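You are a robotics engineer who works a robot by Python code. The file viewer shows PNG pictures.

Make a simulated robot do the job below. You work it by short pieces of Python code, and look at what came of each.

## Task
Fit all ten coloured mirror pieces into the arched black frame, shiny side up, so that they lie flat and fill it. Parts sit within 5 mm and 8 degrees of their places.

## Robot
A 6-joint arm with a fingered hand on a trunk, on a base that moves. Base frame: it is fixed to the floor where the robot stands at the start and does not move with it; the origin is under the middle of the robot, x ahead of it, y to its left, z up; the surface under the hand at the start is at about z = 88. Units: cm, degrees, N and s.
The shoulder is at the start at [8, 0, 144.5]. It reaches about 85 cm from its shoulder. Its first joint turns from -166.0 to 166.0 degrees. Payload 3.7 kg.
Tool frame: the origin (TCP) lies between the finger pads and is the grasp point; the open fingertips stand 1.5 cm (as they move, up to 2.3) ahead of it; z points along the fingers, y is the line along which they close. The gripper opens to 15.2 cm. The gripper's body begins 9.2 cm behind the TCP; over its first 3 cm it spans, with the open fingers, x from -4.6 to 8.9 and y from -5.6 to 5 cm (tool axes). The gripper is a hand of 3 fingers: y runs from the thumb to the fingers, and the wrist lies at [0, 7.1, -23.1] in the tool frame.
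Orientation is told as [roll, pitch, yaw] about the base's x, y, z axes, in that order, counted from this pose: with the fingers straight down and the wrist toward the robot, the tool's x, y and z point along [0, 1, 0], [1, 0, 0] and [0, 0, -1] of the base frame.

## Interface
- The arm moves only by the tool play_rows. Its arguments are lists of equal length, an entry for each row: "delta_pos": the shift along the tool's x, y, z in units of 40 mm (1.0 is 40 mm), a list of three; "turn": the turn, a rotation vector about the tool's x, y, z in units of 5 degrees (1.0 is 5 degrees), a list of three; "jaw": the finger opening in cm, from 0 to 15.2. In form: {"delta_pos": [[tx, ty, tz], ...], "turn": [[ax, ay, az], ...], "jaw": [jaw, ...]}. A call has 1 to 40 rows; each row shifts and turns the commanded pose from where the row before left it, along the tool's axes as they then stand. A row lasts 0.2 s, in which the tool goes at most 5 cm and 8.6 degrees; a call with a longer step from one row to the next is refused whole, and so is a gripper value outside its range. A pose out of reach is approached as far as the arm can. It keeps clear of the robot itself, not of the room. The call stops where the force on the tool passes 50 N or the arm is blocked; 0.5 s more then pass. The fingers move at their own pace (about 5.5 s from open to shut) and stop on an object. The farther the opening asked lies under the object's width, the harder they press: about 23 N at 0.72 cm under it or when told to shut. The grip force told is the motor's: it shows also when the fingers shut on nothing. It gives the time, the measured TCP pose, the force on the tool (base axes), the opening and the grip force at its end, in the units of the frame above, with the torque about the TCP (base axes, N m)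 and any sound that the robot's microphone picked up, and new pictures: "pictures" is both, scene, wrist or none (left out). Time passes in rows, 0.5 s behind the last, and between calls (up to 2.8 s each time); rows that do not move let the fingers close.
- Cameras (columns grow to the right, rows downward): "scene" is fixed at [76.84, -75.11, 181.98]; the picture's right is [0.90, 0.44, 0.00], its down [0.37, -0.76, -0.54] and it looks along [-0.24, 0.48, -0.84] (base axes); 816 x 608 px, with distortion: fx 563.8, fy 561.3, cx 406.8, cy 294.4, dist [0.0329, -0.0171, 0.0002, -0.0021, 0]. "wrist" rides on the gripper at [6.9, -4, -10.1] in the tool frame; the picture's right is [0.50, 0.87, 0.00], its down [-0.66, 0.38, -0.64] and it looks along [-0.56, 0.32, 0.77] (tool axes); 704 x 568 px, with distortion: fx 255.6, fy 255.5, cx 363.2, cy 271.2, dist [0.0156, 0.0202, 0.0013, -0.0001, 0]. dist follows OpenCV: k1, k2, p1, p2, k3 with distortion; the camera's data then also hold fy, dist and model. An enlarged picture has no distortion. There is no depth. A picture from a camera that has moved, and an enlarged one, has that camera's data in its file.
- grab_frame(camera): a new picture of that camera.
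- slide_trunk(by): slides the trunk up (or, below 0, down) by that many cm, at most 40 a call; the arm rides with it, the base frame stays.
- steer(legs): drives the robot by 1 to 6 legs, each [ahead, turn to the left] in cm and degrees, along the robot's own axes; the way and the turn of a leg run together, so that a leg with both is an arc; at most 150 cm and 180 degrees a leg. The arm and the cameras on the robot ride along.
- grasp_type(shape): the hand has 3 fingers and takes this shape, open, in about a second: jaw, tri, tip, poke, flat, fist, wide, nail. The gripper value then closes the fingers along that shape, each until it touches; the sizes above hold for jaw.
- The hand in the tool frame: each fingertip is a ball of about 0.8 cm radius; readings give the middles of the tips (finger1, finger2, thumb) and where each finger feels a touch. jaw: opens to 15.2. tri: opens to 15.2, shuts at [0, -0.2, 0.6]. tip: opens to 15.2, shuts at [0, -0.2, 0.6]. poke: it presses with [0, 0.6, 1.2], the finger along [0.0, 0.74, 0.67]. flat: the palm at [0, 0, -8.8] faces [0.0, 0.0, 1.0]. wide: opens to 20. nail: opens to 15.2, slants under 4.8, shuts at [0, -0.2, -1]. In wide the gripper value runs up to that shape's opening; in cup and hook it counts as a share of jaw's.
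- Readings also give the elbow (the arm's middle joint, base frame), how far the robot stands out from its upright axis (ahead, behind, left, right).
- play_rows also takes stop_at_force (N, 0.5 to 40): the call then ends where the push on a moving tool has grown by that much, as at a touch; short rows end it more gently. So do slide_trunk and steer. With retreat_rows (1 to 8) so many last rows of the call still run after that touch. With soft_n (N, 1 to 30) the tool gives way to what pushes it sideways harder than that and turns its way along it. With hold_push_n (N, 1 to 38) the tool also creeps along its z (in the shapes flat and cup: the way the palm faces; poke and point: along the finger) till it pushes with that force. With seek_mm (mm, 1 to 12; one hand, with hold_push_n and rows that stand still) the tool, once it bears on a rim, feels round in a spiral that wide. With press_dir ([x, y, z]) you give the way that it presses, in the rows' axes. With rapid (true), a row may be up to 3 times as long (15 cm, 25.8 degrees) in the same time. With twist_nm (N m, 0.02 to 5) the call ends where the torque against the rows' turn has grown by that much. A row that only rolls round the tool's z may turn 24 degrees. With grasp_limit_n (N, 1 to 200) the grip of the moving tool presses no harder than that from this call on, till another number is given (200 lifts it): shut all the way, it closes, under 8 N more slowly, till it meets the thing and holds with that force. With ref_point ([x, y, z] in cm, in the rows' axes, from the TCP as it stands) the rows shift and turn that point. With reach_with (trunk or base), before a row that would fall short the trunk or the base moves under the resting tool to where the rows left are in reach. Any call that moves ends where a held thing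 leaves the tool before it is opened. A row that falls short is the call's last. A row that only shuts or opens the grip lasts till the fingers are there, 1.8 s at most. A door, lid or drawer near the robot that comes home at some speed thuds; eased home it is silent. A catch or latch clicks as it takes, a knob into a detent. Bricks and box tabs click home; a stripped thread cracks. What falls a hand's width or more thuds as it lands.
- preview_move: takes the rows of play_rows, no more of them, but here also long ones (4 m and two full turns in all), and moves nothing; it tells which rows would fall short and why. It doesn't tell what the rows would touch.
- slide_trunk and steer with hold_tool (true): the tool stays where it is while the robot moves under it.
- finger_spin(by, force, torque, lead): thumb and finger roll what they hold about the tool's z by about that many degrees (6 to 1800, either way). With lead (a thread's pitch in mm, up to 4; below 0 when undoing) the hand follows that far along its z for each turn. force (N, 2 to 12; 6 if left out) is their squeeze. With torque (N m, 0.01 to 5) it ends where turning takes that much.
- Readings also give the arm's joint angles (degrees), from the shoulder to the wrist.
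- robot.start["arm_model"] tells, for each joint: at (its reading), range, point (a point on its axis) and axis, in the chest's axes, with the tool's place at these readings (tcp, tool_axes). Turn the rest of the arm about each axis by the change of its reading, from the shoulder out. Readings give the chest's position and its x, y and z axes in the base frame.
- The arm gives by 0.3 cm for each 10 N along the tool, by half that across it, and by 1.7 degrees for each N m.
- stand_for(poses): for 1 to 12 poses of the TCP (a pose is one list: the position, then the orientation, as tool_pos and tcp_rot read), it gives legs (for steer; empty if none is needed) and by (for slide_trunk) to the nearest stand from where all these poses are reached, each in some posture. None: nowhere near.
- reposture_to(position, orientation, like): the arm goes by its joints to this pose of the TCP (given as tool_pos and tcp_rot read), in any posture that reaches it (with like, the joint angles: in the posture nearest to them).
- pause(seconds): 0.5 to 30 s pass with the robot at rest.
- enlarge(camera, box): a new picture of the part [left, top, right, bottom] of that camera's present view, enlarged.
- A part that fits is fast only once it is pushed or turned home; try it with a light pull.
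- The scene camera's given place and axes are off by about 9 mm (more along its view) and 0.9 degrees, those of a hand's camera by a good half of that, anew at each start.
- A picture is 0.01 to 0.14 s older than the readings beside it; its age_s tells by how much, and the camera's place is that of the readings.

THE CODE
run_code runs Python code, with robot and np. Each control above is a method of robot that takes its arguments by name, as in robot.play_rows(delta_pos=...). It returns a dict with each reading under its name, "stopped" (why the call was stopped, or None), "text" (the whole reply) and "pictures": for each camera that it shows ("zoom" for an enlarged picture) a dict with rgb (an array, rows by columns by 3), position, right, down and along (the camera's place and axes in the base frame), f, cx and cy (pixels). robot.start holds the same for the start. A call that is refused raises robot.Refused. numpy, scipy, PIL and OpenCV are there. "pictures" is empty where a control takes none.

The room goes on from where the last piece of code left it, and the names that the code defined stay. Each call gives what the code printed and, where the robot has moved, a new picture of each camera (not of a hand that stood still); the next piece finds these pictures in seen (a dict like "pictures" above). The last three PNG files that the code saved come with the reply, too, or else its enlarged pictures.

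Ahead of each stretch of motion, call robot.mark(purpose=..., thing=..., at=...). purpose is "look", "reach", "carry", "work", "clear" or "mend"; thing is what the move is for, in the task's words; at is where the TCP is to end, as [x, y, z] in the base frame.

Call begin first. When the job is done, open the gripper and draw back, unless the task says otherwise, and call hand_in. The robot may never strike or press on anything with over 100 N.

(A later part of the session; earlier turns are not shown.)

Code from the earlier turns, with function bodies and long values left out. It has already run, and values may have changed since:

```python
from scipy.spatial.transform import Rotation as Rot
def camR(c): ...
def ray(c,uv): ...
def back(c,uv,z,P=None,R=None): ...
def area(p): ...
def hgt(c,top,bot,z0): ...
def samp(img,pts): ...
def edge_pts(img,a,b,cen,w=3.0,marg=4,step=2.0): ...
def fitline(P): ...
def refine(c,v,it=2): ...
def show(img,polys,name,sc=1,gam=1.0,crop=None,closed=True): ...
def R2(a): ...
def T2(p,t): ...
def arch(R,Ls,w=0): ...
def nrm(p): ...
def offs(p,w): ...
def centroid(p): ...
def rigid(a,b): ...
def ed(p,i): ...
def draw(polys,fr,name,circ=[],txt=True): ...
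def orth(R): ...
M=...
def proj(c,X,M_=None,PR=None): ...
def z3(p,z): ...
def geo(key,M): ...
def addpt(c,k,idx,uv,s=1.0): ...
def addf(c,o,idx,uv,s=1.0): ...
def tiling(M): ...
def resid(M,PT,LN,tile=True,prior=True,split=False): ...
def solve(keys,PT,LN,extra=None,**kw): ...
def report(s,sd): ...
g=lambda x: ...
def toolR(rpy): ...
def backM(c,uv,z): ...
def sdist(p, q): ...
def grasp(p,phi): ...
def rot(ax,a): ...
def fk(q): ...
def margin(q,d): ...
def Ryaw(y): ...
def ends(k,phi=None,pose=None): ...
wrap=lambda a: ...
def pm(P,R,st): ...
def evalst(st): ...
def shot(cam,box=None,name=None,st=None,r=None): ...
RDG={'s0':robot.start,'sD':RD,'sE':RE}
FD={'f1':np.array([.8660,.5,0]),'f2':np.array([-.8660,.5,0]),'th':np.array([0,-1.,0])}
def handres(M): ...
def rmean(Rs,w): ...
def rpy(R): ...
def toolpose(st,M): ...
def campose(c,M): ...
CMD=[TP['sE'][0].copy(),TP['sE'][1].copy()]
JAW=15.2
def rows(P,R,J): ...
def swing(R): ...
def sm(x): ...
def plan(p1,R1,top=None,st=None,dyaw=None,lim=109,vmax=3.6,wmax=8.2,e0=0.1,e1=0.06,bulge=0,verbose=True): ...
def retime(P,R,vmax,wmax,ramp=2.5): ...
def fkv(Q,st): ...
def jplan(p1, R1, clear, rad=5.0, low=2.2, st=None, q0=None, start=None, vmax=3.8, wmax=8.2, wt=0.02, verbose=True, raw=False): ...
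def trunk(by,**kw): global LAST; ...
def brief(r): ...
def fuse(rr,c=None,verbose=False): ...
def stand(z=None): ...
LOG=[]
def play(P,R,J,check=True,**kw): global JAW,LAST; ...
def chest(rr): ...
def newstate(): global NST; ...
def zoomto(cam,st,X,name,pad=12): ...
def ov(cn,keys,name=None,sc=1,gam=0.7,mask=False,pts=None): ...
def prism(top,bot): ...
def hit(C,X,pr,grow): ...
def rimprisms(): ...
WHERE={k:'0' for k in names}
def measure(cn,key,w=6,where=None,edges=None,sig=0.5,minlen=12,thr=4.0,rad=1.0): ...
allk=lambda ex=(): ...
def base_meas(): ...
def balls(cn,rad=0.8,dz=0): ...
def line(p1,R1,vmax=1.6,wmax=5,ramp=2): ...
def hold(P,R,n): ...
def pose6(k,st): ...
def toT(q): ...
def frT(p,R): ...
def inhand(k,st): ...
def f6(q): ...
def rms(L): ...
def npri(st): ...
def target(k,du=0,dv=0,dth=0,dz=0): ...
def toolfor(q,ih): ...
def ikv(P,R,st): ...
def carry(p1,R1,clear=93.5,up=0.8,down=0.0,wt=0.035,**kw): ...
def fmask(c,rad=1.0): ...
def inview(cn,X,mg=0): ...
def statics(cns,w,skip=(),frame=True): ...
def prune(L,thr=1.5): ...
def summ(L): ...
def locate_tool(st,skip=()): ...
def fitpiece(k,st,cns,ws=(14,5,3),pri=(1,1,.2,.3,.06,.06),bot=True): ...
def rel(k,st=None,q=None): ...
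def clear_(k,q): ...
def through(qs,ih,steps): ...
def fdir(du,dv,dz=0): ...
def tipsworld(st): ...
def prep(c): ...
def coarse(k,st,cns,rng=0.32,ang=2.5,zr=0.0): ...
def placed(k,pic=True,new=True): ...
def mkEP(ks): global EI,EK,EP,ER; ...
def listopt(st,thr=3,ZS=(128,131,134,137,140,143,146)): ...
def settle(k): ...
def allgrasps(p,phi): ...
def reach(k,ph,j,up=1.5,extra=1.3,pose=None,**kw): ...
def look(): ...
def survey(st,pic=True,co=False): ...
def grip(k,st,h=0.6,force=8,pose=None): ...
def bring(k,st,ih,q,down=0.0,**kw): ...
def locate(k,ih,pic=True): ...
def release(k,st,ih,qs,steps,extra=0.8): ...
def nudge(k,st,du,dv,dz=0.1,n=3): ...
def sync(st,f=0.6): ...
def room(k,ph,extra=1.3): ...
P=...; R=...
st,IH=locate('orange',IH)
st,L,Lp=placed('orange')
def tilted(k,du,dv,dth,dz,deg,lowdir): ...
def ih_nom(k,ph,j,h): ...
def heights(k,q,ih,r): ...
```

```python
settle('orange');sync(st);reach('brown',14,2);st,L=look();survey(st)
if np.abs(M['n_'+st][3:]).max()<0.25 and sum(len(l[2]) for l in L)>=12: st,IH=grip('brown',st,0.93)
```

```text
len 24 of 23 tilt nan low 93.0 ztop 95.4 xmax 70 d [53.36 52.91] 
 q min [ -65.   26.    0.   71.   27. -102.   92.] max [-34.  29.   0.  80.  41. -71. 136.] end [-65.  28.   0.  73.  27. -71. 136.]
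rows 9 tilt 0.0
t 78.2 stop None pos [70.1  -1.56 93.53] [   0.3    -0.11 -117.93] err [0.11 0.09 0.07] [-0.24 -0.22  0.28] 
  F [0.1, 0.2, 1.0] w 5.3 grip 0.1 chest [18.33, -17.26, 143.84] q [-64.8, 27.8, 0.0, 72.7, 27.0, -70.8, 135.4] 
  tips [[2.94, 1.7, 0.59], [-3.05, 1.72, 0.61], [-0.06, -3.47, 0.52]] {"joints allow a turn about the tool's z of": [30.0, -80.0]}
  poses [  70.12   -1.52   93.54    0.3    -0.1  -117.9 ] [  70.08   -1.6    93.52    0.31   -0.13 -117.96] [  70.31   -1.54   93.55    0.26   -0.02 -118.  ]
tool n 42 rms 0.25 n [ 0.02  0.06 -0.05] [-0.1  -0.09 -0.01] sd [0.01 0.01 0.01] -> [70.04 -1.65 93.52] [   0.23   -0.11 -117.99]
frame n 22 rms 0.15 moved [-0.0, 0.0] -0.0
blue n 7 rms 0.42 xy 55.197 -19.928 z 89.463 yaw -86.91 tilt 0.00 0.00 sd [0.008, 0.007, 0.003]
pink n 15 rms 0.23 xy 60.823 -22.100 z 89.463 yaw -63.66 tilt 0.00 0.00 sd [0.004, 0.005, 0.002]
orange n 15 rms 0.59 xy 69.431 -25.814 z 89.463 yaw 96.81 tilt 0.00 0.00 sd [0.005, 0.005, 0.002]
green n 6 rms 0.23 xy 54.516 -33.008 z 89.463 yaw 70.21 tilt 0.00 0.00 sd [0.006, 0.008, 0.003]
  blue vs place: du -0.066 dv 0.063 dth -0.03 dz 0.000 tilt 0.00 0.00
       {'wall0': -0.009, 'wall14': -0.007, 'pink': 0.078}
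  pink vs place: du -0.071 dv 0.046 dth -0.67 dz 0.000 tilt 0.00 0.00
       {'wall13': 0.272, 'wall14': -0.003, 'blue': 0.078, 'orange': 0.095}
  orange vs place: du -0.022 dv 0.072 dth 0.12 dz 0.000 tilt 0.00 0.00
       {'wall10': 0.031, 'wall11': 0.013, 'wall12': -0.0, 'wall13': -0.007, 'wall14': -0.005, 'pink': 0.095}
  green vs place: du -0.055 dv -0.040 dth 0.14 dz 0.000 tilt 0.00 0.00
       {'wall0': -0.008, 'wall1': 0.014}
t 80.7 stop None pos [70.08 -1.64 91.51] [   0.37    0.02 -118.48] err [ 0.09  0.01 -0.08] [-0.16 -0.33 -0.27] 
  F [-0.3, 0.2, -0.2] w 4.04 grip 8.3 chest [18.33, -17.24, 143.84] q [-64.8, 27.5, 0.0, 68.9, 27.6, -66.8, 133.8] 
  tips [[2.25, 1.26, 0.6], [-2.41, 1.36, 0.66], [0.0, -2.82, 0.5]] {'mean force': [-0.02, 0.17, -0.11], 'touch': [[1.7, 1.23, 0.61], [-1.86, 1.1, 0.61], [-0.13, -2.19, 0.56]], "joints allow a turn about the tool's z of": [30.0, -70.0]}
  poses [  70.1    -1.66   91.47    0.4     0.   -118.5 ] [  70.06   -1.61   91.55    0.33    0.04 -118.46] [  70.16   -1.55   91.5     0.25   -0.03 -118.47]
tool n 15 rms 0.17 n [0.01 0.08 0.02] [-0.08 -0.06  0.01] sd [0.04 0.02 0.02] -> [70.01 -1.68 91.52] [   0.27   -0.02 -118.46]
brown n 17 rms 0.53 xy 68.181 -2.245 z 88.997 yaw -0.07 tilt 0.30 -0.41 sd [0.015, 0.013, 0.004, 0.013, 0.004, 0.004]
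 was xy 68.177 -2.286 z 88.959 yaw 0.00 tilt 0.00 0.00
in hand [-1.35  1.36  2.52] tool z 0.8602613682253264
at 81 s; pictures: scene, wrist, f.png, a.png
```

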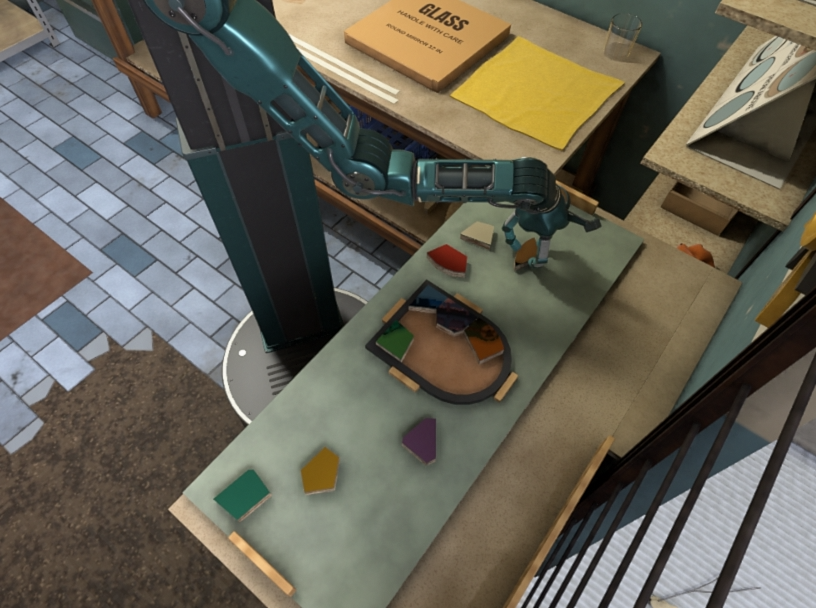

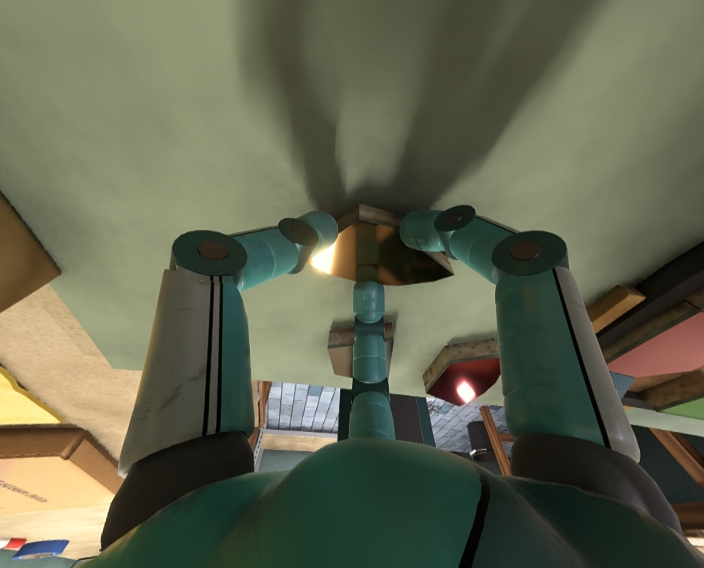

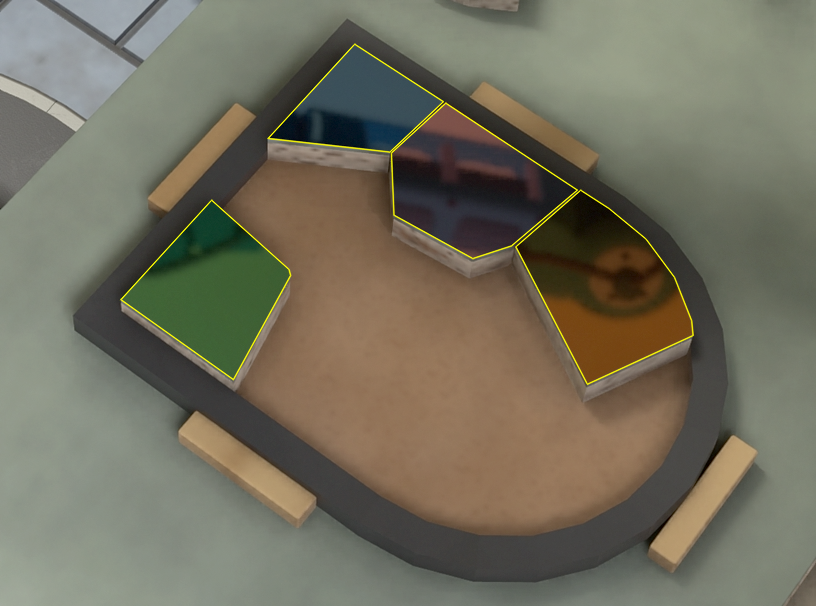

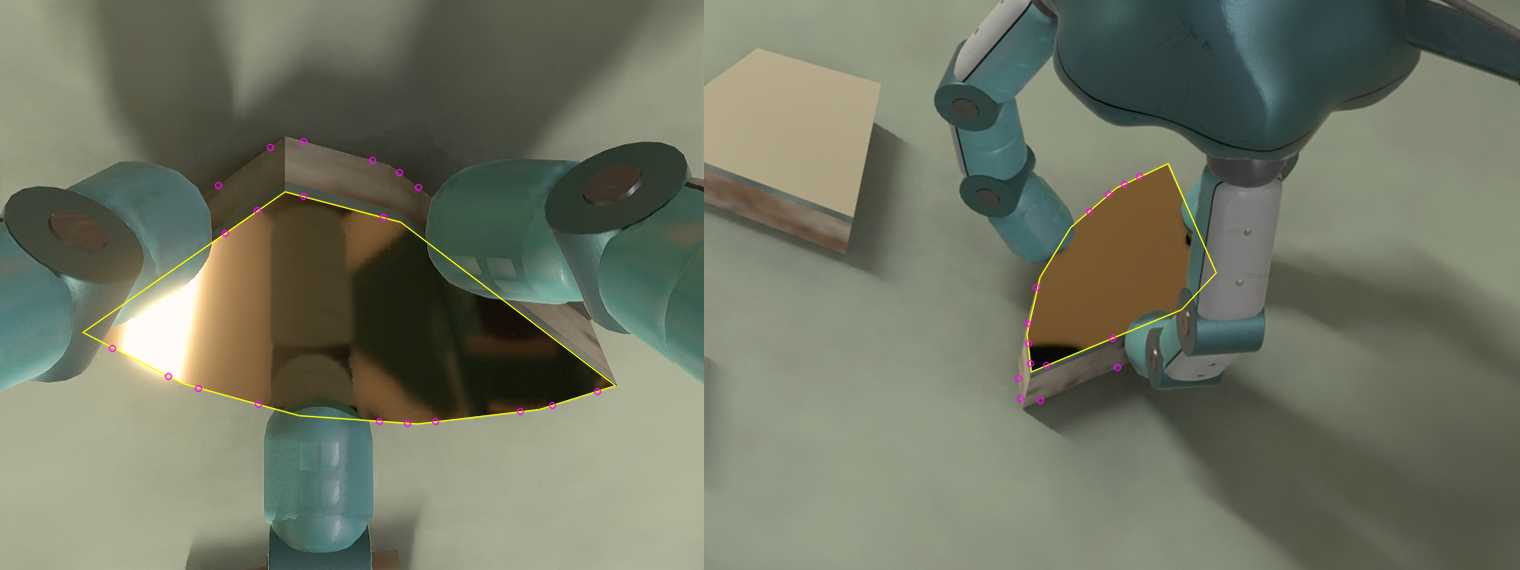

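```python
for dz in (0.72,2.2): heights('brown',tilted('brown',-0.08,-0.1,0,dz,7,-30),IH,2.75)
r=bring('brown',st,IH,tilted('brown',-0.12,-0.15,0,2.2,7,-30))
st,IH=locate('brown',IH)
```

```text
nails [1.87 1.26 1.4 ] under [1.7, 0.8, 0] bottom [0.53 0.63 0.77 0.97 1.11 1.07 0.98 0.5 ] q [-42.  51.   0.  27. -32. -99. -67.] d 60.3 {'wall5': 0.137, 'wall6': 0.107, 'wall7': 0.131, 'wall8': 0.15, 'wall9': 0.16, 'wall10': 0.175, 'wall11': 0.381, 'orange': 0.133}
  nails [3.35 2.74 2.88] under [1.7, 0.8, 0] bottom [2.01 2.11 2.25 2.45 2.59 2.55 2.46 1.98] q [ -42.   48.    0.   35.  -32. -105.  -70.] d 59.6 {'wall5': 0.137, 'wall6': 0.107, 'wall7': 0.131, 'wall8': 0.15, 'wall9': 0.16, 'wall10': 0.175, 'wall11': 0.381, 'orange': 0.133}
len 37 of 29 tilt 19 low 92.9 ztop 97.2 xmax 80 d [53.46 59.61] 
 q min [ -65.   27.    0.   36.  -33. -110.  -70.] max [-42.  52.   0.  71.  32. -69. 135.] end [ -42.   48.    0.   36.  -33. -105.  -70.]
rows 25 tilt 19.0
t 86.3 stop None pos [ 71.91 -30.38  94.21] [ 6.94 -2.11 61.65] err [-0.02  0.11 -0.06] [ 0.01  0.1  -0.16] 
  F [0.1, -0.1, 0.2] w 3.93 grip 7.8 chest [18.35, -17.24, 143.84] q [-41.6, 48.5, 0.0, 34.9, -32.4, -104.4, -70.1] 
  tips [[2.25, 1.26, 0.6], [-2.41, 1.36, 0.66], [0.02, -2.67, 0.53]] {'touch': [[1.64, 1.28, 0.59], [-1.82, 1.14, 0.64], [-0.17, -2.22, 0.52]], "joints allow a turn about the tool's z of": [10.0, -100.0]}
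  poses [ 71.86 -30.3   94.21   7.    -2.1   61.6 ] [ 71.96 -30.47  94.21   6.87  -2.11  61.69] [ 72.   -30.4   94.16   7.04  -2.04  61.71]
tool n 34 rms 0.17 n [-0.02  0.   -0.01] [-0.04 -0.11 -0.04] sd [0.01 0.01 0.01] -> [ 71.89 -30.49  94.16] [ 6.94 -2.07 61.65]
brown n 16 rms 0.21 xy 73.491 -29.700 z 91.557 yaw -179.64 tilt 4.28 5.02 sd [0.011, 0.013, 0.004, 0.012, 0.003, 0.003]
  brown vs place: du -0.172 dv -0.160 dth 0.00 dz 2.094 tilt 4.28 5.02
   {'wall5': 0.171, 'wall6': 0.167, 'wall7': 0.213, 'wall8': 0.25, 'wall9': 0.269, 'wall10': 0.286, 'orange': 0.074}
  slip [ 0.01  0.   -0.  ] [0.38 0.29 0.16]
at 86 s; pictures: scene, wrist, a.png
```

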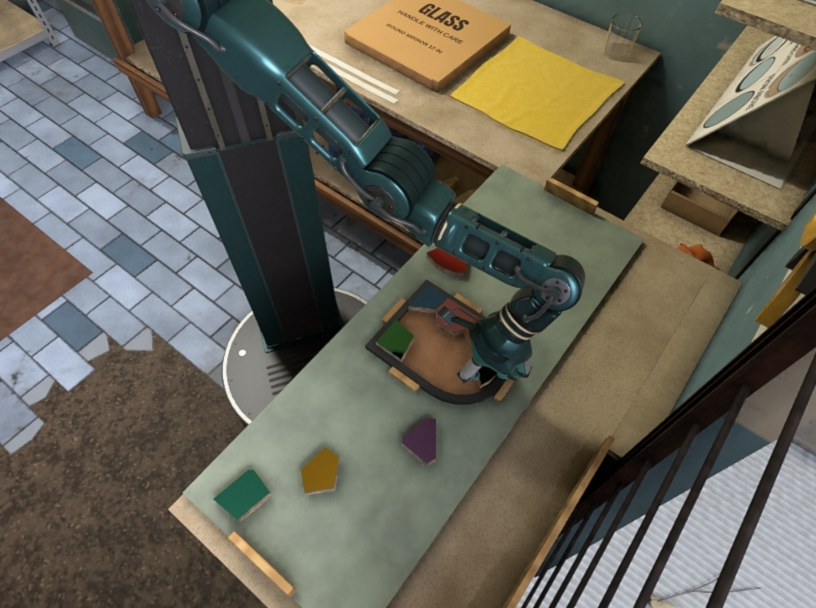

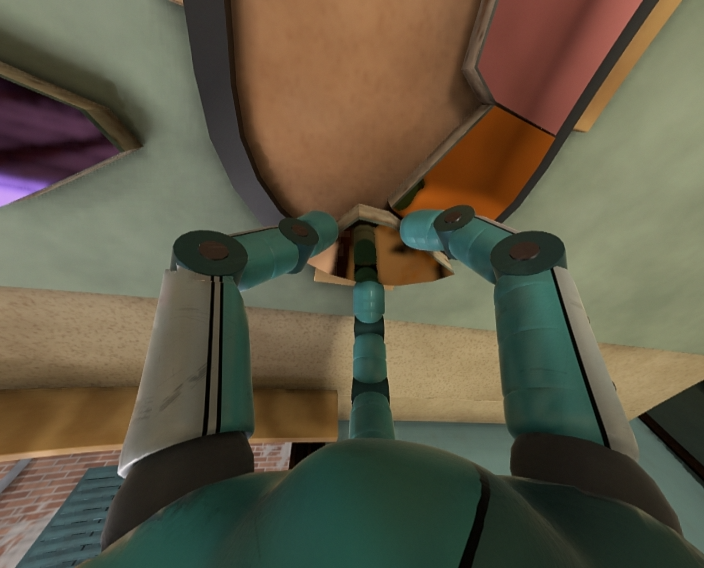

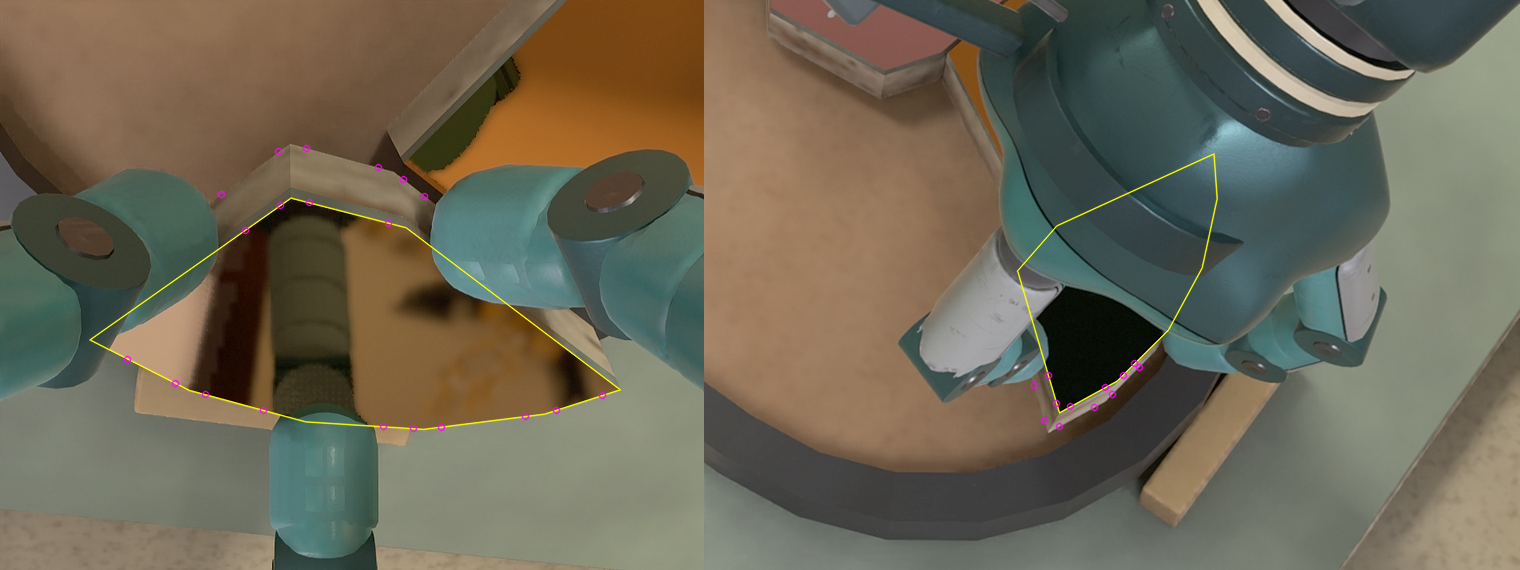

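```python
qs=[tilted('brown',-0.07,-0.11,0,1.7,6.5,-35),tilted('brown',-0.06,-0.07,0,0.9,6.5,-40),tilted('brown',0.0,-0.02,0,0.64,6.5,-40)]
for q in qs: heights('brown',q,IH,2.72)
sync(st);P,R=through(qs,IH,[2,2,2]);r=play(P,R,0,stop_at_force=2.5)
st,IH=locate('brown',IH);heights('brown',pose6('brown',st),IH,2.72)
```

```text
nails [2.83 2.25 2.33] under [1.7, 0.8, 0] bottom [1.5  1.61 1.76 1.96 2.09 2.   1.9  1.46] q [ -41.   48.    0.   35.  -32. -103.  -70.] d 59.7 {'wall5': 0.123, 'wall6': 0.093, 'wall7': 0.119, 'wall8': 0.142, 'wall9': 0.156, 'wall10': 0.176, 'wall11': 0.385, 'orange': 0.143}
  nails [2.02 1.45 1.48] under [1.7, 0.8, 0] bottom [0.68 0.8  0.97 1.18 1.32 1.18 1.07 0.62] q [ -41.   48.    0.   33.  -31. -101.  -69.] d 59.9 {'wall5': 0.142, 'wall6': 0.1, 'wall7': 0.114, 'wall8': 0.126, 'wall9': 0.132, 'wall10': 0.145, 'wall11': 0.35, 'orange': 0.133}
  nails [1.76 1.19 1.22] under [1.7, 0.8, 0] bottom [0.42 0.54 0.71 0.92 1.06 0.92 0.81 0.36] q [ -41.   49.    0.   30.  -31. -100.  -68.] d 60.1 {'wall5': 0.125, 'wall6': 0.064, 'wall7': 0.061, 'wall8': 0.06, 'wall9': 0.057, 'wall10': 0.067, 'wall11': 0.273, 'orange': 0.165}
t 88.0 stop None pos [ 72.04 -30.26  92.69] [ 6.49 -3.14 61.74] err [0.   0.17 0.02] [-0.1   0.1   0.15] 
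  F [-0.1, -0.1, -0.3] w 3.93 grip 7.7 chest [18.33, -17.25, 143.84] q [-41.5, 49.5, 0.0, 29.6, -31.1, -99.9, -67.6] 
  tips [[2.25, 1.26, 0.6], [-2.41, 1.36, 0.66], [0.02, -2.67, 0.53]] {'touch': [[1.65, 1.24, 0.58], [-1.74, 1.08, 0.62], [-0.24, -2.23, 0.6]], "joints allow a turn about the tool's z of": [0.0, -100.0]}
  poses [ 71.99 -30.27  92.71   6.5   -3.1   61.7 ] [ 72.09 -30.25  92.67   6.47  -3.19  61.78] [ 72.19 -30.17  92.66   6.48  -3.12  61.66]
tool n 32 rms 0.18 n [ 0.04  0.02 -0.01] [-0.03 -0.06 -0.03] sd [0.   0.01 0.01] -> [ 72.04 -30.3   92.65] [ 6.52 -3.16 61.71]
brown n 13 rms 0.26 xy 73.693 -29.469 z 90.074 yaw -179.48 tilt 5.22 4.10 sd [0.015, 0.016, 0.004, 0.015, 0.003, 0.003]
  brown vs place: du -0.022 dv 0.107 dth 0.17 dz 0.610 tilt 5.22 4.10
   {'wall5': 0.21, 'wall6': 0.125, 'wall7': 0.098, 'wall8': 0.069, 'wall9': 0.038, 'wall10': 0.016, 'wall11': 0.196, 'orange': 0.095}
  slip [-0.01  0.01  0.01] [-0.18  0.04  0.06]
  nails [1.74 1.17 1.21] under [1.7, 0.8, 0] bottom [0.39 0.51 0.68 0.89 1.04 0.9  0.78 0.32] q [ -41.   49.    0.   30.  -31. -100.  -68.] d 60.1 {'wall5': 0.21, 'wall6': 0.125, 'wall7': 0.098, 'wall8': 0.069, 'wall9': 0.038, 'wall10': 0.016, 'wall11': 0.196, 'orange': 0.095}
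at 88 s; pictures: scene, wrist, a.png
```

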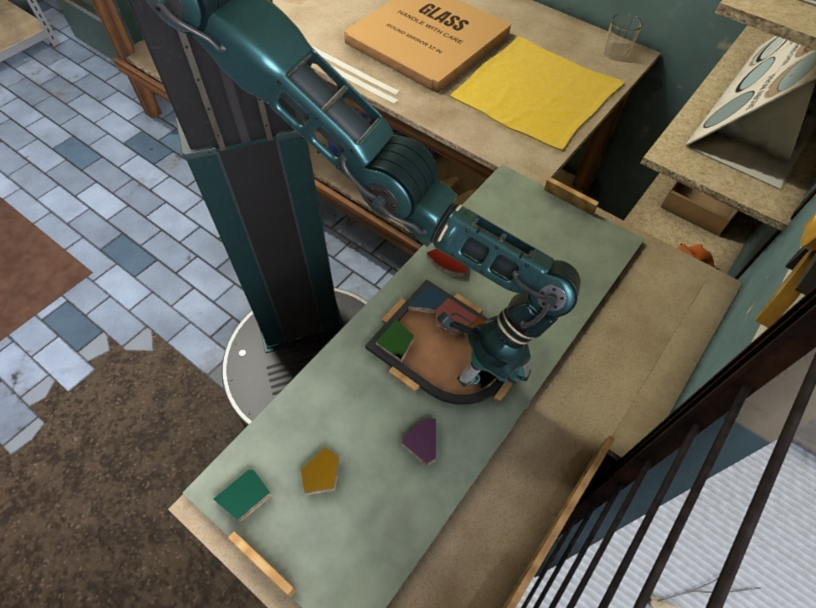

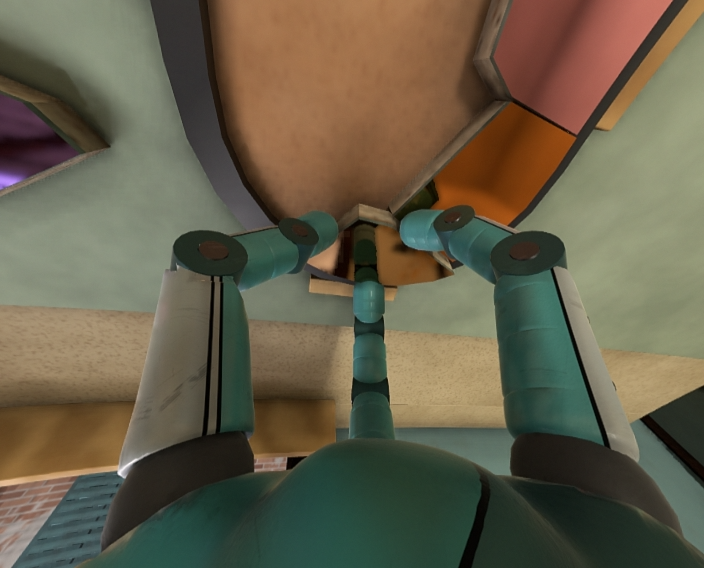

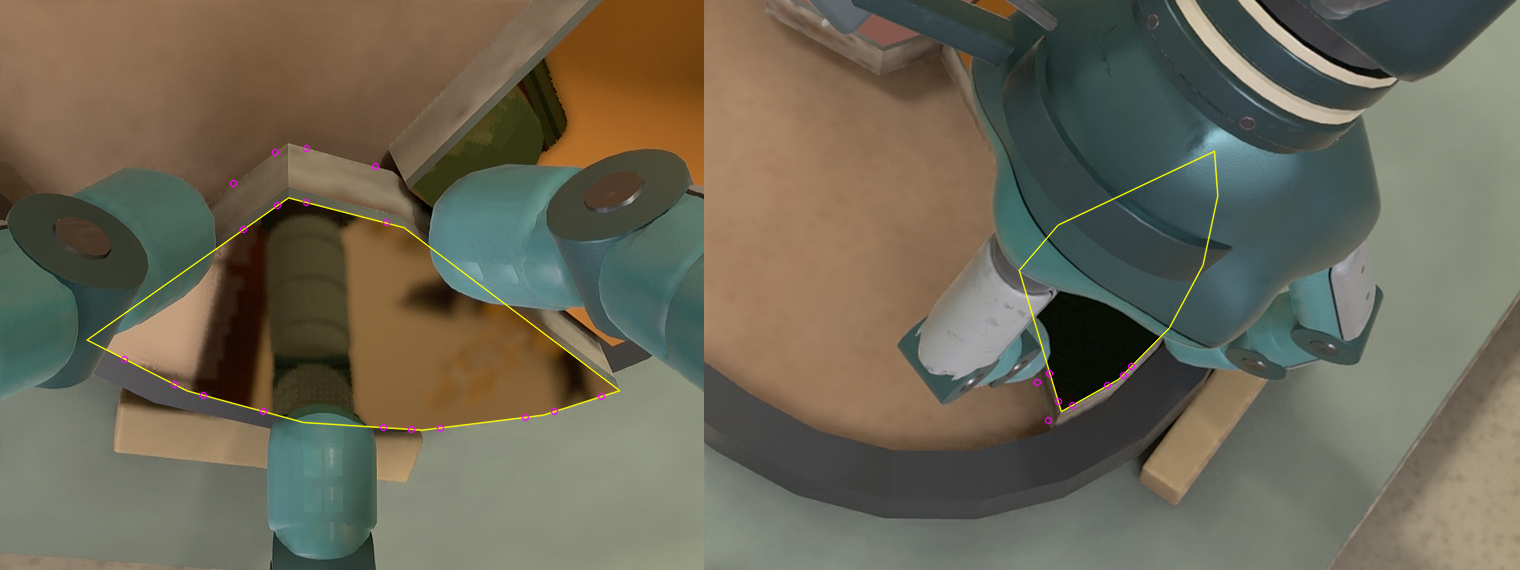

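```python
stof={id(v):k for k,v in RDG.items()}
def qof(p,R,rr):
    c,A=chest(rr);return ikv(p[None],R[None],[18.33,-17.25 if c[2]>140 else -17.4,-45.09,c[2]])[0][0][[0,1,3,4,5,6]]
for i in range(1,len(LOG)):
    s0,s1=stof.get(id(LOG[i-1][2])),stof.get(id(LOG[i][2]))
    if not s0 or not s1: continue
    rr=LOG[i][2]
    if abs(rr['chest position'][2]-LOG[i-1][2]['chest position'][2])>1: continue
    f=0.6 if rr['time_s']>48 else 1
    p0,R0=toolpose(s0,M);Rc=Rot.from_rotvec(f*Rot.from_matrix(R0@LOG[i-1][1].T).as_rotvec()).as_matrix()@LOG[i-1][1]
    dc=qof(LOG[i][0],LOG[i][1],rr)-qof(p0,Rc,rr);dm=qof(*toolpose(s1,M),rr)-qof(p0,R0,rr);dr=(np.array(rr['joint angles'])-LOG[i-1][2]['joint angles'])[[0,1,3,4,5,6]]
    print('%5.1f'%rr['time_s'],' '.join('%7.2f'%x for x in dc),'| vis',' '.join('%5.2f'%x for x in dm-dc),'| enc',' '.join('%5.2f'%x for x in dr-dc))
```

```text
13.0   -0.04    0.50  -10.86    0.02    8.69   -5.75 | vis  0.07  0.36 -0.97  0.24  0.32 -0.53 | enc  0.04  0.50 -1.24  0.28  0.41 -0.65
 20.7  -73.28  -43.46   81.40  -83.13  -28.32 -219.48 | vis -0.21  0.16 -0.90 -0.42  0.19  0.43 | enc -0.12 -0.04 -0.60 -0.27  0.12  0.68
 23.3   -0.15   -1.63   -1.10    1.56    2.09    2.52 | vis  0.24  0.33  0.81  0.08 -0.64 -1.03 | enc  0.25  0.33  0.80  0.04 -0.69 -1.02
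 24.8   -0.00    0.00   -0.00   -0.00    0.00    0.00 | vis  0.02 -0.04  0.05  0.02  0.01 -0.02 | enc  0.00 -0.00  0.00  0.00  0.00 -0.00
 26.0   -0.82   -0.32    0.76   -0.40   -0.78    0.21 | vis  0.01  0.08 -0.17 -0.00  0.10  0.03 | enc -0.08  0.02 -0.16 -0.10  0.08  0.09
 32.4    0.10    1.00   -7.02   -1.65    5.55    3.42 | vis  0.16 -0.66  1.34  0.42 -0.01 -0.64 | enc  0.20 -0.50  1.12  0.45  0.05 -0.52
 40.5   69.86  -35.45   62.84   75.01  -55.66  225.01 | vis -0.07 -0.14  0.21 -0.18 -0.18  0.07 | enc -0.16 -0.95  1.66 -0.01 -0.54 -0.31
 42.2   -0.17   -0.05   -2.16   -1.16    1.38   -1.21 | vis -0.01 -0.09  0.37  0.14  0.15  0.36 | enc -0.03 -0.05  0.26  0.26  0.22  0.31
 43.7   -0.05   -0.06   -0.20   -0.35   -0.09   -0.51 | vis -0.03  0.01 -0.02 -0.04 -0.20 -0.06 | enc -0.05  0.06  0.00 -0.05 -0.31  0.01
 49.8   -0.06    2.77  -10.03    2.05    3.94   -7.32 | vis -0.16  0.10 -0.32 -0.27  0.41 -0.19 | enc -0.14  0.03 -0.17 -0.25  0.36 -0.08
 58.1  -51.57  -37.19   69.09  -68.20  -16.51 -238.47 | vis  0.09  0.46 -0.70  0.06  0.02 -0.04 | enc -0.03  0.89 -1.39  0.00  0.01 -0.13
 59.8   -0.49   -1.25   -2.69   -0.42    3.33    2.33 | vis -0.03  0.01  0.06 -0.00 -0.24  0.06 | enc -0.11 -0.05  0.09  0.02 -0.23  0.17
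 61.1    0.11   -0.02   -0.08    0.15    0.28   -0.00 | vis  0.00 -0.28  0.35  0.03  0.21  0.22 | enc  0.09 -0.28  0.28  0.05  0.22  0.20
 63.4  -16.72   33.39  -51.59    2.85   21.93   -2.76 | vis  0.28  0.44 -0.94  0.42  0.35 -0.31 | enc  0.32  0.81 -1.81  0.25  0.77 -0.14
 65.8   -0.24    0.87   -6.12   -2.00    4.65    3.24 | vis -0.24 -0.06  0.19 -0.48 -0.27  0.18 | enc -0.16 -0.07  0.32 -0.40 -0.25  0.16
 73.3   36.25  -12.30   28.81   69.32  -49.06  225.41 | vis  0.10 -0.28  0.34  0.32  0.22 -0.39 | enc -0.05 -0.70  1.19  0.48  0.06 -0.71
 75.0   -0.44    0.02   -4.22   -0.83    3.29   -2.50 | vis -0.03  0.17 -0.27 -0.01 -0.11  0.13 | enc -0.06  0.18 -0.28 -0.07 -0.09  0.10
 75.9    0.00    0.00    0.00    0.00    0.00    0.00 | vis -0.01 -0.07  0.15  0.02 -0.02  0.05 | enc  0.00 -0.10  0.10  0.10 -0.10  0.10
 78.2  -30.73   -1.40    5.23  -13.27   28.53   46.21 | vis -0.09  0.05  0.08 -0.18 -0.12 -0.15 | enc -0.07  0.30 -0.23 -0.33 -0.03 -0.21
 80.7    0.04   -0.13   -3.99    0.81    3.66   -1.91 | vis -0.05 -0.16  0.11 -0.26  0.33  0.27 | enc -0.04 -0.17  0.19 -0.21  0.34  0.31
 86.3   23.09   20.78  -33.28  -60.40  -37.51 -204.22 | vis  0.06  0.25 -0.77  0.22  0.13  0.20 | enc  0.11  0.22 -0.72  0.40 -0.09  0.32
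 88.0    0.31    0.85   -4.83    1.36    4.31    2.38 | vis -0.18  0.12 -0.33 -0.05  0.11  0.07 | enc -0.21  0.15 -0.47 -0.06  0.19  0.12
at 88 s; pictures: none, as the robot has not moved
```

```python
def shift(du,dv,dz=0,n=2,**kw):
    P=np.array([CMD[0]+fdir(du,dv,dz)*x for x in np.arange(1,n+1)/n]);return play(P,np.array([CMD[1]]*n),JAW,**kw)
sync(st,0);shift(0.0,-0.11,0.0)
st,IH=locate('brown',IH);heights('brown',pose6('brown',st),IH,2.72)
```

```text
t 88.9 stop None pos [ 72.08 -30.44  92.59] [ 6.62 -3.1  61.67] err [ 0.06 -0.02 -0.06] [-0.07  0.24  0.09] 
  F [-0.9, 0.1, 0.2] w 4.0 grip 8.1 chest [18.34, -17.25, 143.84] q [-41.3, 49.8, 0.0, 28.8, -31.1, -99.6, -67.5] 
  tips [[2.25, 1.26, 0.6], [-2.41, 1.36, 0.66], [-0.01, -2.75, 0.48]] {'touch': [[1.67, 1.15, 0.55], [-1.79, 1.12, 0.6], [-0.23, -2.22, 0.46]], "joints allow a turn about the tool's z of": [0.0, -100.0]}
  poses [ 72.14 -30.45  92.57   6.6   -3.1   61.7 ] [ 72.02 -30.42  92.62   6.65  -3.1   61.64] [ 72.23 -30.21  92.69   6.59  -3.1   61.62]
tool n 32 rms 0.17 n [ 0.03 -0.03  0.01] [-0.03 -0.04  0.05] sd [0.   0.01 0.01] -> [ 72.08 -30.43  92.66] [ 6.6  -3.15 61.68]
brown n 13 rms 0.21 xy 73.707 -29.615 z 90.082 yaw -179.70 tilt 4.95 4.53 sd [0.015, 0.015, 0.004, 0.015, 0.003, 0.003]
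  brown vs place: du 0.022 dv -0.032 dth -0.05 dz 0.618 tilt 4.95 4.53
   {'wall5': 0.102, 'wall6': 0.041, 'wall7': 0.039, 'wall8': 0.04, 'wall9': 0.038, 'wall10': 0.052, 'wall11': 0.265, 'orange': 0.191}
  slip [ 0.01 -0.02 -0.  ] [ 0.29 -0.35 -0.21]
  nails [1.75 1.17 1.22] under [1.7, 0.8, 0] bottom [0.41 0.52 0.68 0.88 1.03 0.93 0.82 0.36] q [ -41.   50.    0.   29.  -31. -100.  -68.] d 60.2 {'wall5': 0.102, 'wall6': 0.041, 'wall7': 0.039, 'wall8': 0.04, 'wall9': 0.038, 'wall10': 0.052, 'wall11': 0.265, 'orange': 0.191}
at 89 s; pictures: scene, wrist, a.png
```

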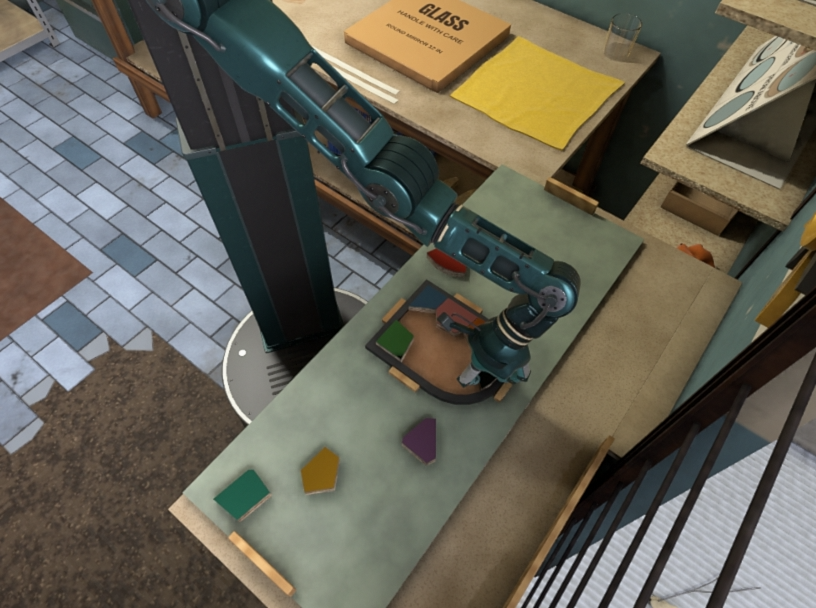

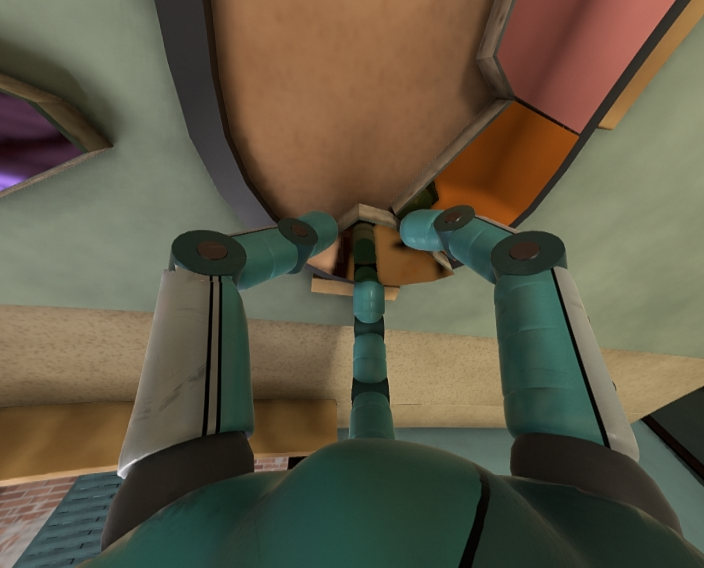

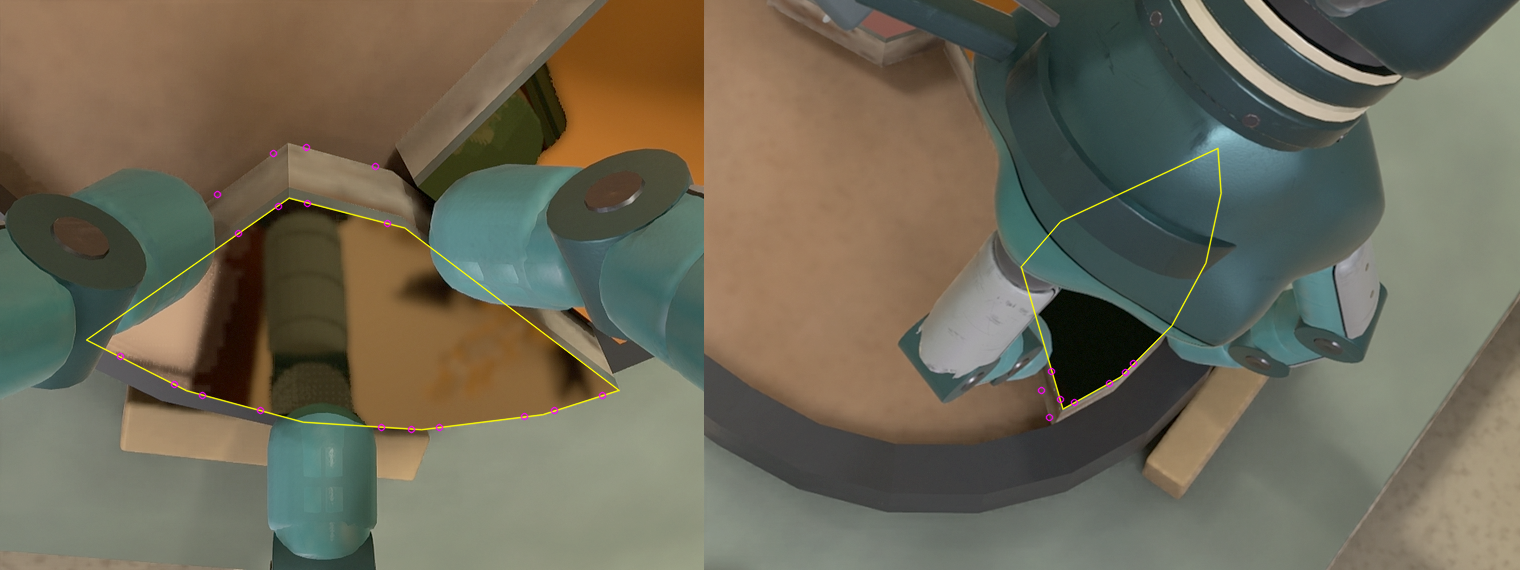

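```python
r=release('brown',st,IH,[],[],0.9)
st,L,Lp=placed('brown');print(sdist(geo(('brown','top',st),M)[:,:2],tipsworld(st)[:,:2])[0])
```

```text
t 90.0 stop None pos [ 72.12 -30.44  92.63] [ 6.53 -3.12 61.67] err [ 0.04 -0.01 -0.03] [-0.07  0.02  0.03] 
  F [0.9, -0.3, -0.6] w 4.86 grip 0.1 chest [18.34, -17.25, 143.84] q [-41.3, 49.8, 0.0, 28.9, -31.1, -99.6, -67.5] 
  tips [[2.73, 1.58, 0.62], [-2.81, 1.59, 0.7], [0.0, -3.2, 0.64]] {'mean force': [-0.15, 0.19, -0.05], "joints allow a turn about the tool's z of": [0.0, -100.0]}
  poses [ 72.17 -30.46  92.6    6.5   -3.1   61.7 ] [ 72.08 -30.42  92.65   6.55  -3.14  61.65] [ 72.27 -30.22  92.71   6.51  -3.12  61.64]
tool n 23 rms 0.16 n [ 0.03 -0.04  0.03] [-0.03 -0.03  0.05] sd [0.01 0.01 0.01] -> [ 72.11 -30.44  92.69] [ 6.5  -3.17 61.7 ]
brown n 13 rms 0.13 xy 73.706 -29.633 z 89.466 yaw -180.68 tilt -0.06 -0.01 sd [0.016, 0.013, 0.004, 0.014, 0.004, 0.004]
  brown vs place: du 0.025 dv -0.051 dth -1.03 dz 0.003 tilt -0.06 -0.01
{'wall5': 0.139, 'wall6': 0.062, 'wall7': 0.04, 'wall8': 0.021, 'wall9': -0.002, 'wall10': -0.002, 'wall11': 0.218, 'orange': 0.156}
[0.76 1.27 0.95]
at 90 s; pictures: scene, wrist, a.png
```

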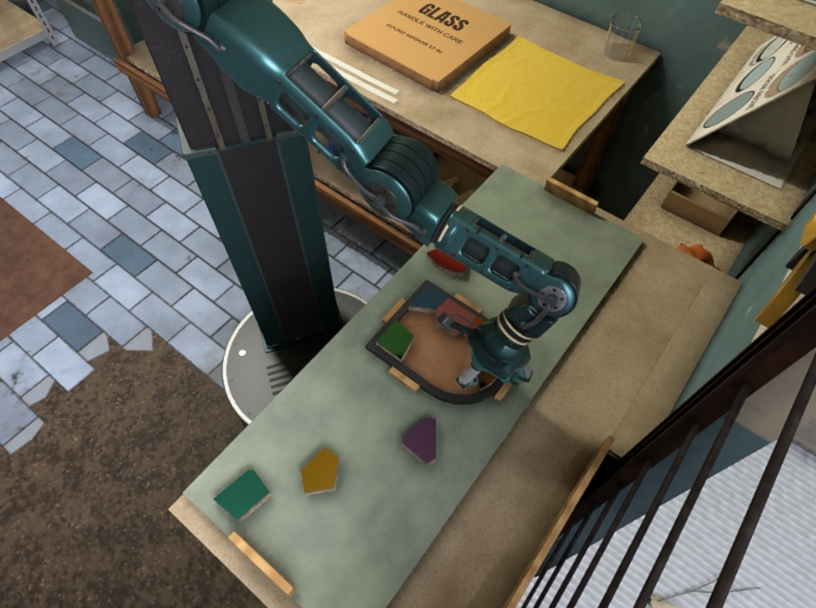

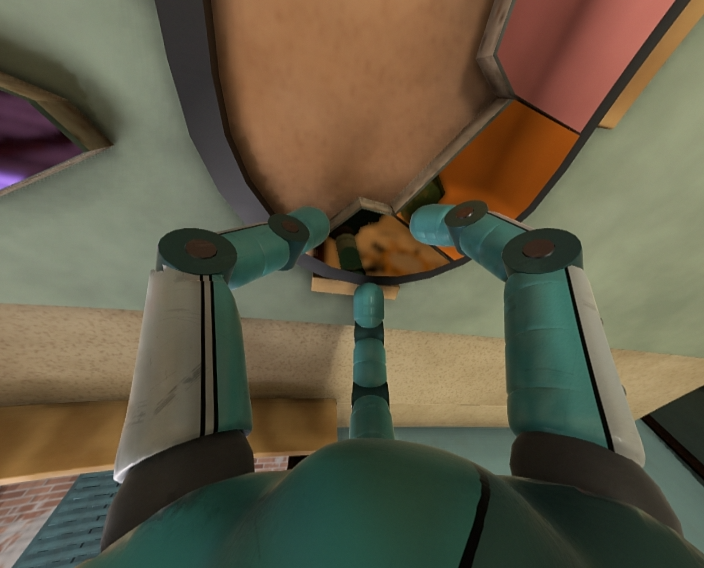

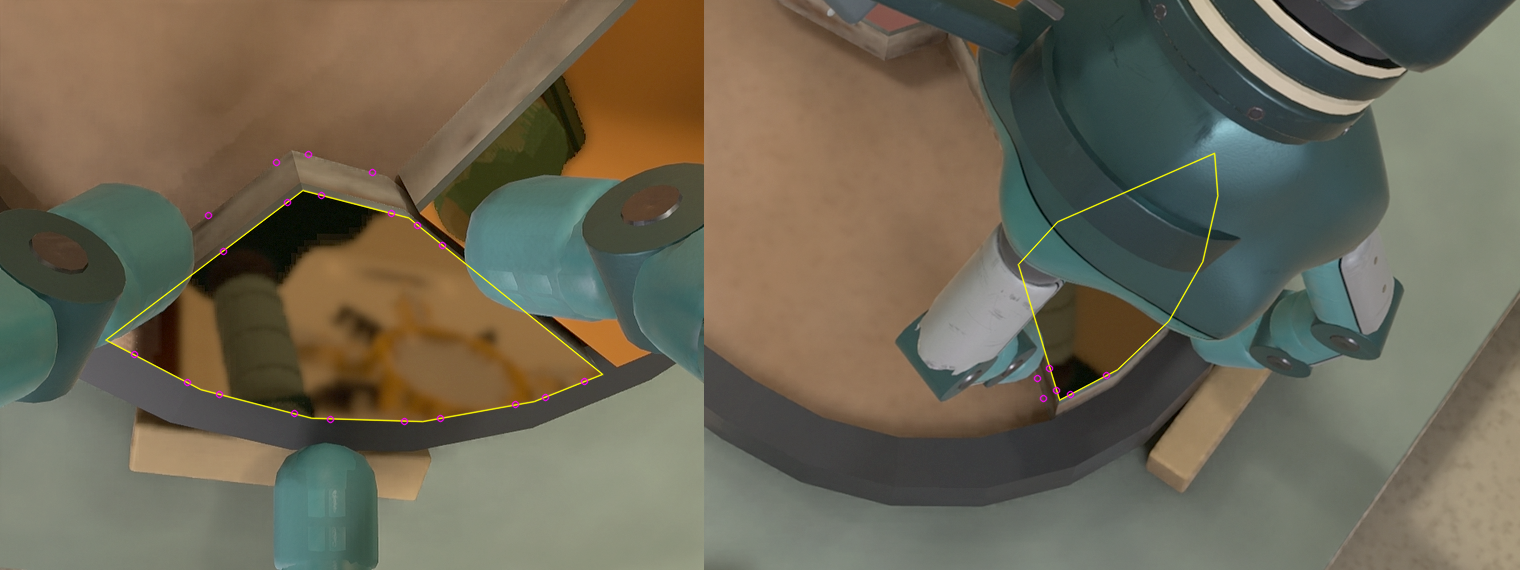

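```python
def sync(st,f=0.6,fp=1.0):
    p,R=toolpose(st,M);CMD[:]=[CMD[0]+fp*(p-CMD[0]),Rot.from_rotvec(f*Rot.from_matrix(R@CMD[1].T).as_rotvec()).as_matrix()@CMD[1]]
settle('brown');sync(st);reach('red',83,0);st,L=look();survey(st,False)
if np.abs(M['n_'+st][3:]).max()<0.25 and sum(len(l[2]) for l in L)>=12: st,IH=grip('red',st,0.85)
```

```text
len 41 of 26 tilt 30 low 93.0 ztop 97.3 xmax 80 d [59.49 39.07] 
 q min [ -60.   -2.    0.   37.  -32. -110.  -71.] max [-41.  48.   0. 115.  27. -79. 148.] end [-60.  -2.   0. 115.  21. -79. 148.]
rows 27 tilt 30.0
t 95.9 stop None pos [ 55.48 -10.34  93.5 ] [  -0.25    0.   -130.93] err [-0.07  0.04  0.04] [0.16 0.18 0.01] 
  F [-0.3, -0.7, -0.1] w 7.03 grip 0.0 chest [18.35, -17.25, 143.84] q [-60.1, -1.7, 0.0, 114.7, 21.7, -79.1, 148.5] 
  tips [[3.78, 2.16, 0.64], [-3.78, 2.21, 0.71], [-0.01, -4.42, 0.57]] {"joints allow a turn about the tool's z of": [20.0, -60.0]}
  poses [  55.46  -10.28   93.45   -0.2     0.   -130.9 ] [  55.5   -10.39   93.55   -0.29    0.01 -130.96] [  55.66  -10.32   93.54   -0.21    0.02 -130.86]
tool n 36 rms 0.19 n [ 0.02 -0.03 -0.06] [-0.   -0.1   0.07] sd [0.01 0.   0.01] -> [ 55.51 -10.43  93.57] [  -0.23    0.04 -130.98]
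frame n 19 rms 0.14 moved [-0.002, 0.001] 0.0
blue n 8 rms 0.20 xy 55.194 -19.933 z 89.463 yaw -86.87 tilt 0.00 0.00 sd [0.006, 0.007, 0.002]
pink n 15 rms 0.20 xy 60.828 -22.103 z 89.463 yaw -63.68 tilt 0.00 0.00 sd [0.004, 0.006, 0.002]
brown n 13 rms 0.50 xy 73.715 -29.640 z 89.463 yaw -180.65 tilt 0.00 0.00 sd [0.004, 0.008, 0.002]
orange n 15 rms 0.22 xy 69.437 -25.814 z 89.463 yaw 96.85 tilt 0.00 0.00 sd [0.005, 0.004, 0.002]
green n 6 rms 0.25 xy 54.515 -33.009 z 89.463 yaw 70.22 tilt 0.00 0.00 sd [0.006, 0.007, 0.003]
  blue vs place: du -0.065 dv 0.057 dth 0.01 dz 0.000 tilt 0.00 0.00
       {'wall0': -0.005, 'wall14': -0.001, 'pink': 0.084}
  pink vs place: du -0.063 dv 0.043 dth -0.69 dz 0.000 tilt 0.00 0.00
       {'wall13': 0.276, 'wall14': -0.001, 'blue': 0.084, 'orange': 0.091}
  brown vs place: du 0.037 dv -0.056 dth -1.00 dz 0.000 tilt 0.00 0.00
       {'wall5': 0.124, 'wall6': 0.048, 'wall7': 0.027, 'wall8': 0.011, 'wall9': -0.009, 'wall10': -0.006, 'wall11': 0.217, 'orange': 0.161}
  orange vs place: du -0.013 dv 0.073 dth 0.16 dz 0.000 tilt 0.00 0.00
       {'wall9': 0.399, 'wall10': 0.023, 'wall11': 0.006, 'wall12': -0.005, 'wall13': -0.009, 'wall14': -0.005, 'pink': 0.091, 'brown': 0.161}
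  green vs place: du -0.054 dv -0.041 dth 0.15 dz 0.000 tilt 0.00 0.00
       {'wall0': -0.008, 'wall1': 0.012}
t 98.4 stop None pos [ 55.51 -10.33  91.46] [  -0.21   -0.1  -130.82] err [-0.03  0.04 -0.05] [0.06 0.23 0.12] 
  F [0.3, 0.1, 0.3] w 5.55 grip 8.2 chest [18.33, -17.25, 143.84] q [-60.2, -2.3, 0.0, 110.7, 22.0, -74.9, 146.7] 
  tips [[3.27, 1.79, 0.62], [-3.15, 1.77, 0.64], [0.05, -3.57, 0.71]] {'mean force': [0.01, -0.11, 0.01], 'touch': [[2.74, 1.37, 0.62], [-2.51, 1.73, 0.56], [0.29, -3.08, 0.57]], "joints allow a turn about the tool's z of": [20.0, -70.0]}
  poses [  55.44  -10.31   91.48   -0.2    -0.1  -130.8 ] [  55.58  -10.36   91.44   -0.22   -0.1  -130.84] [  55.7   -10.22   91.33   -0.19   -0.01 -130.85]
tool n 21 rms 0.24 n [ 0.05 -0.02 -0.03] [ 0.04 -0.05  0.04] sd [0.   0.01 0.01] -> [ 55.58 -10.36  91.48] [  -0.22   -0.04 -130.86]
red n 20 rms 0.37 xy 54.562 -10.837 z 89.027 yaw 0.26 tilt -0.09 0.59 sd [0.007, 0.007, 0.001, 0.007, 0.004, 0.002]
 was xy 54.536 -10.797 z 88.959 yaw 0.00 tilt 0.00 0.00
in hand [-0.45  1.02  2.45] tool z 0.8198481660814452
at 98 s; pictures: scene, wrist, a.png
```

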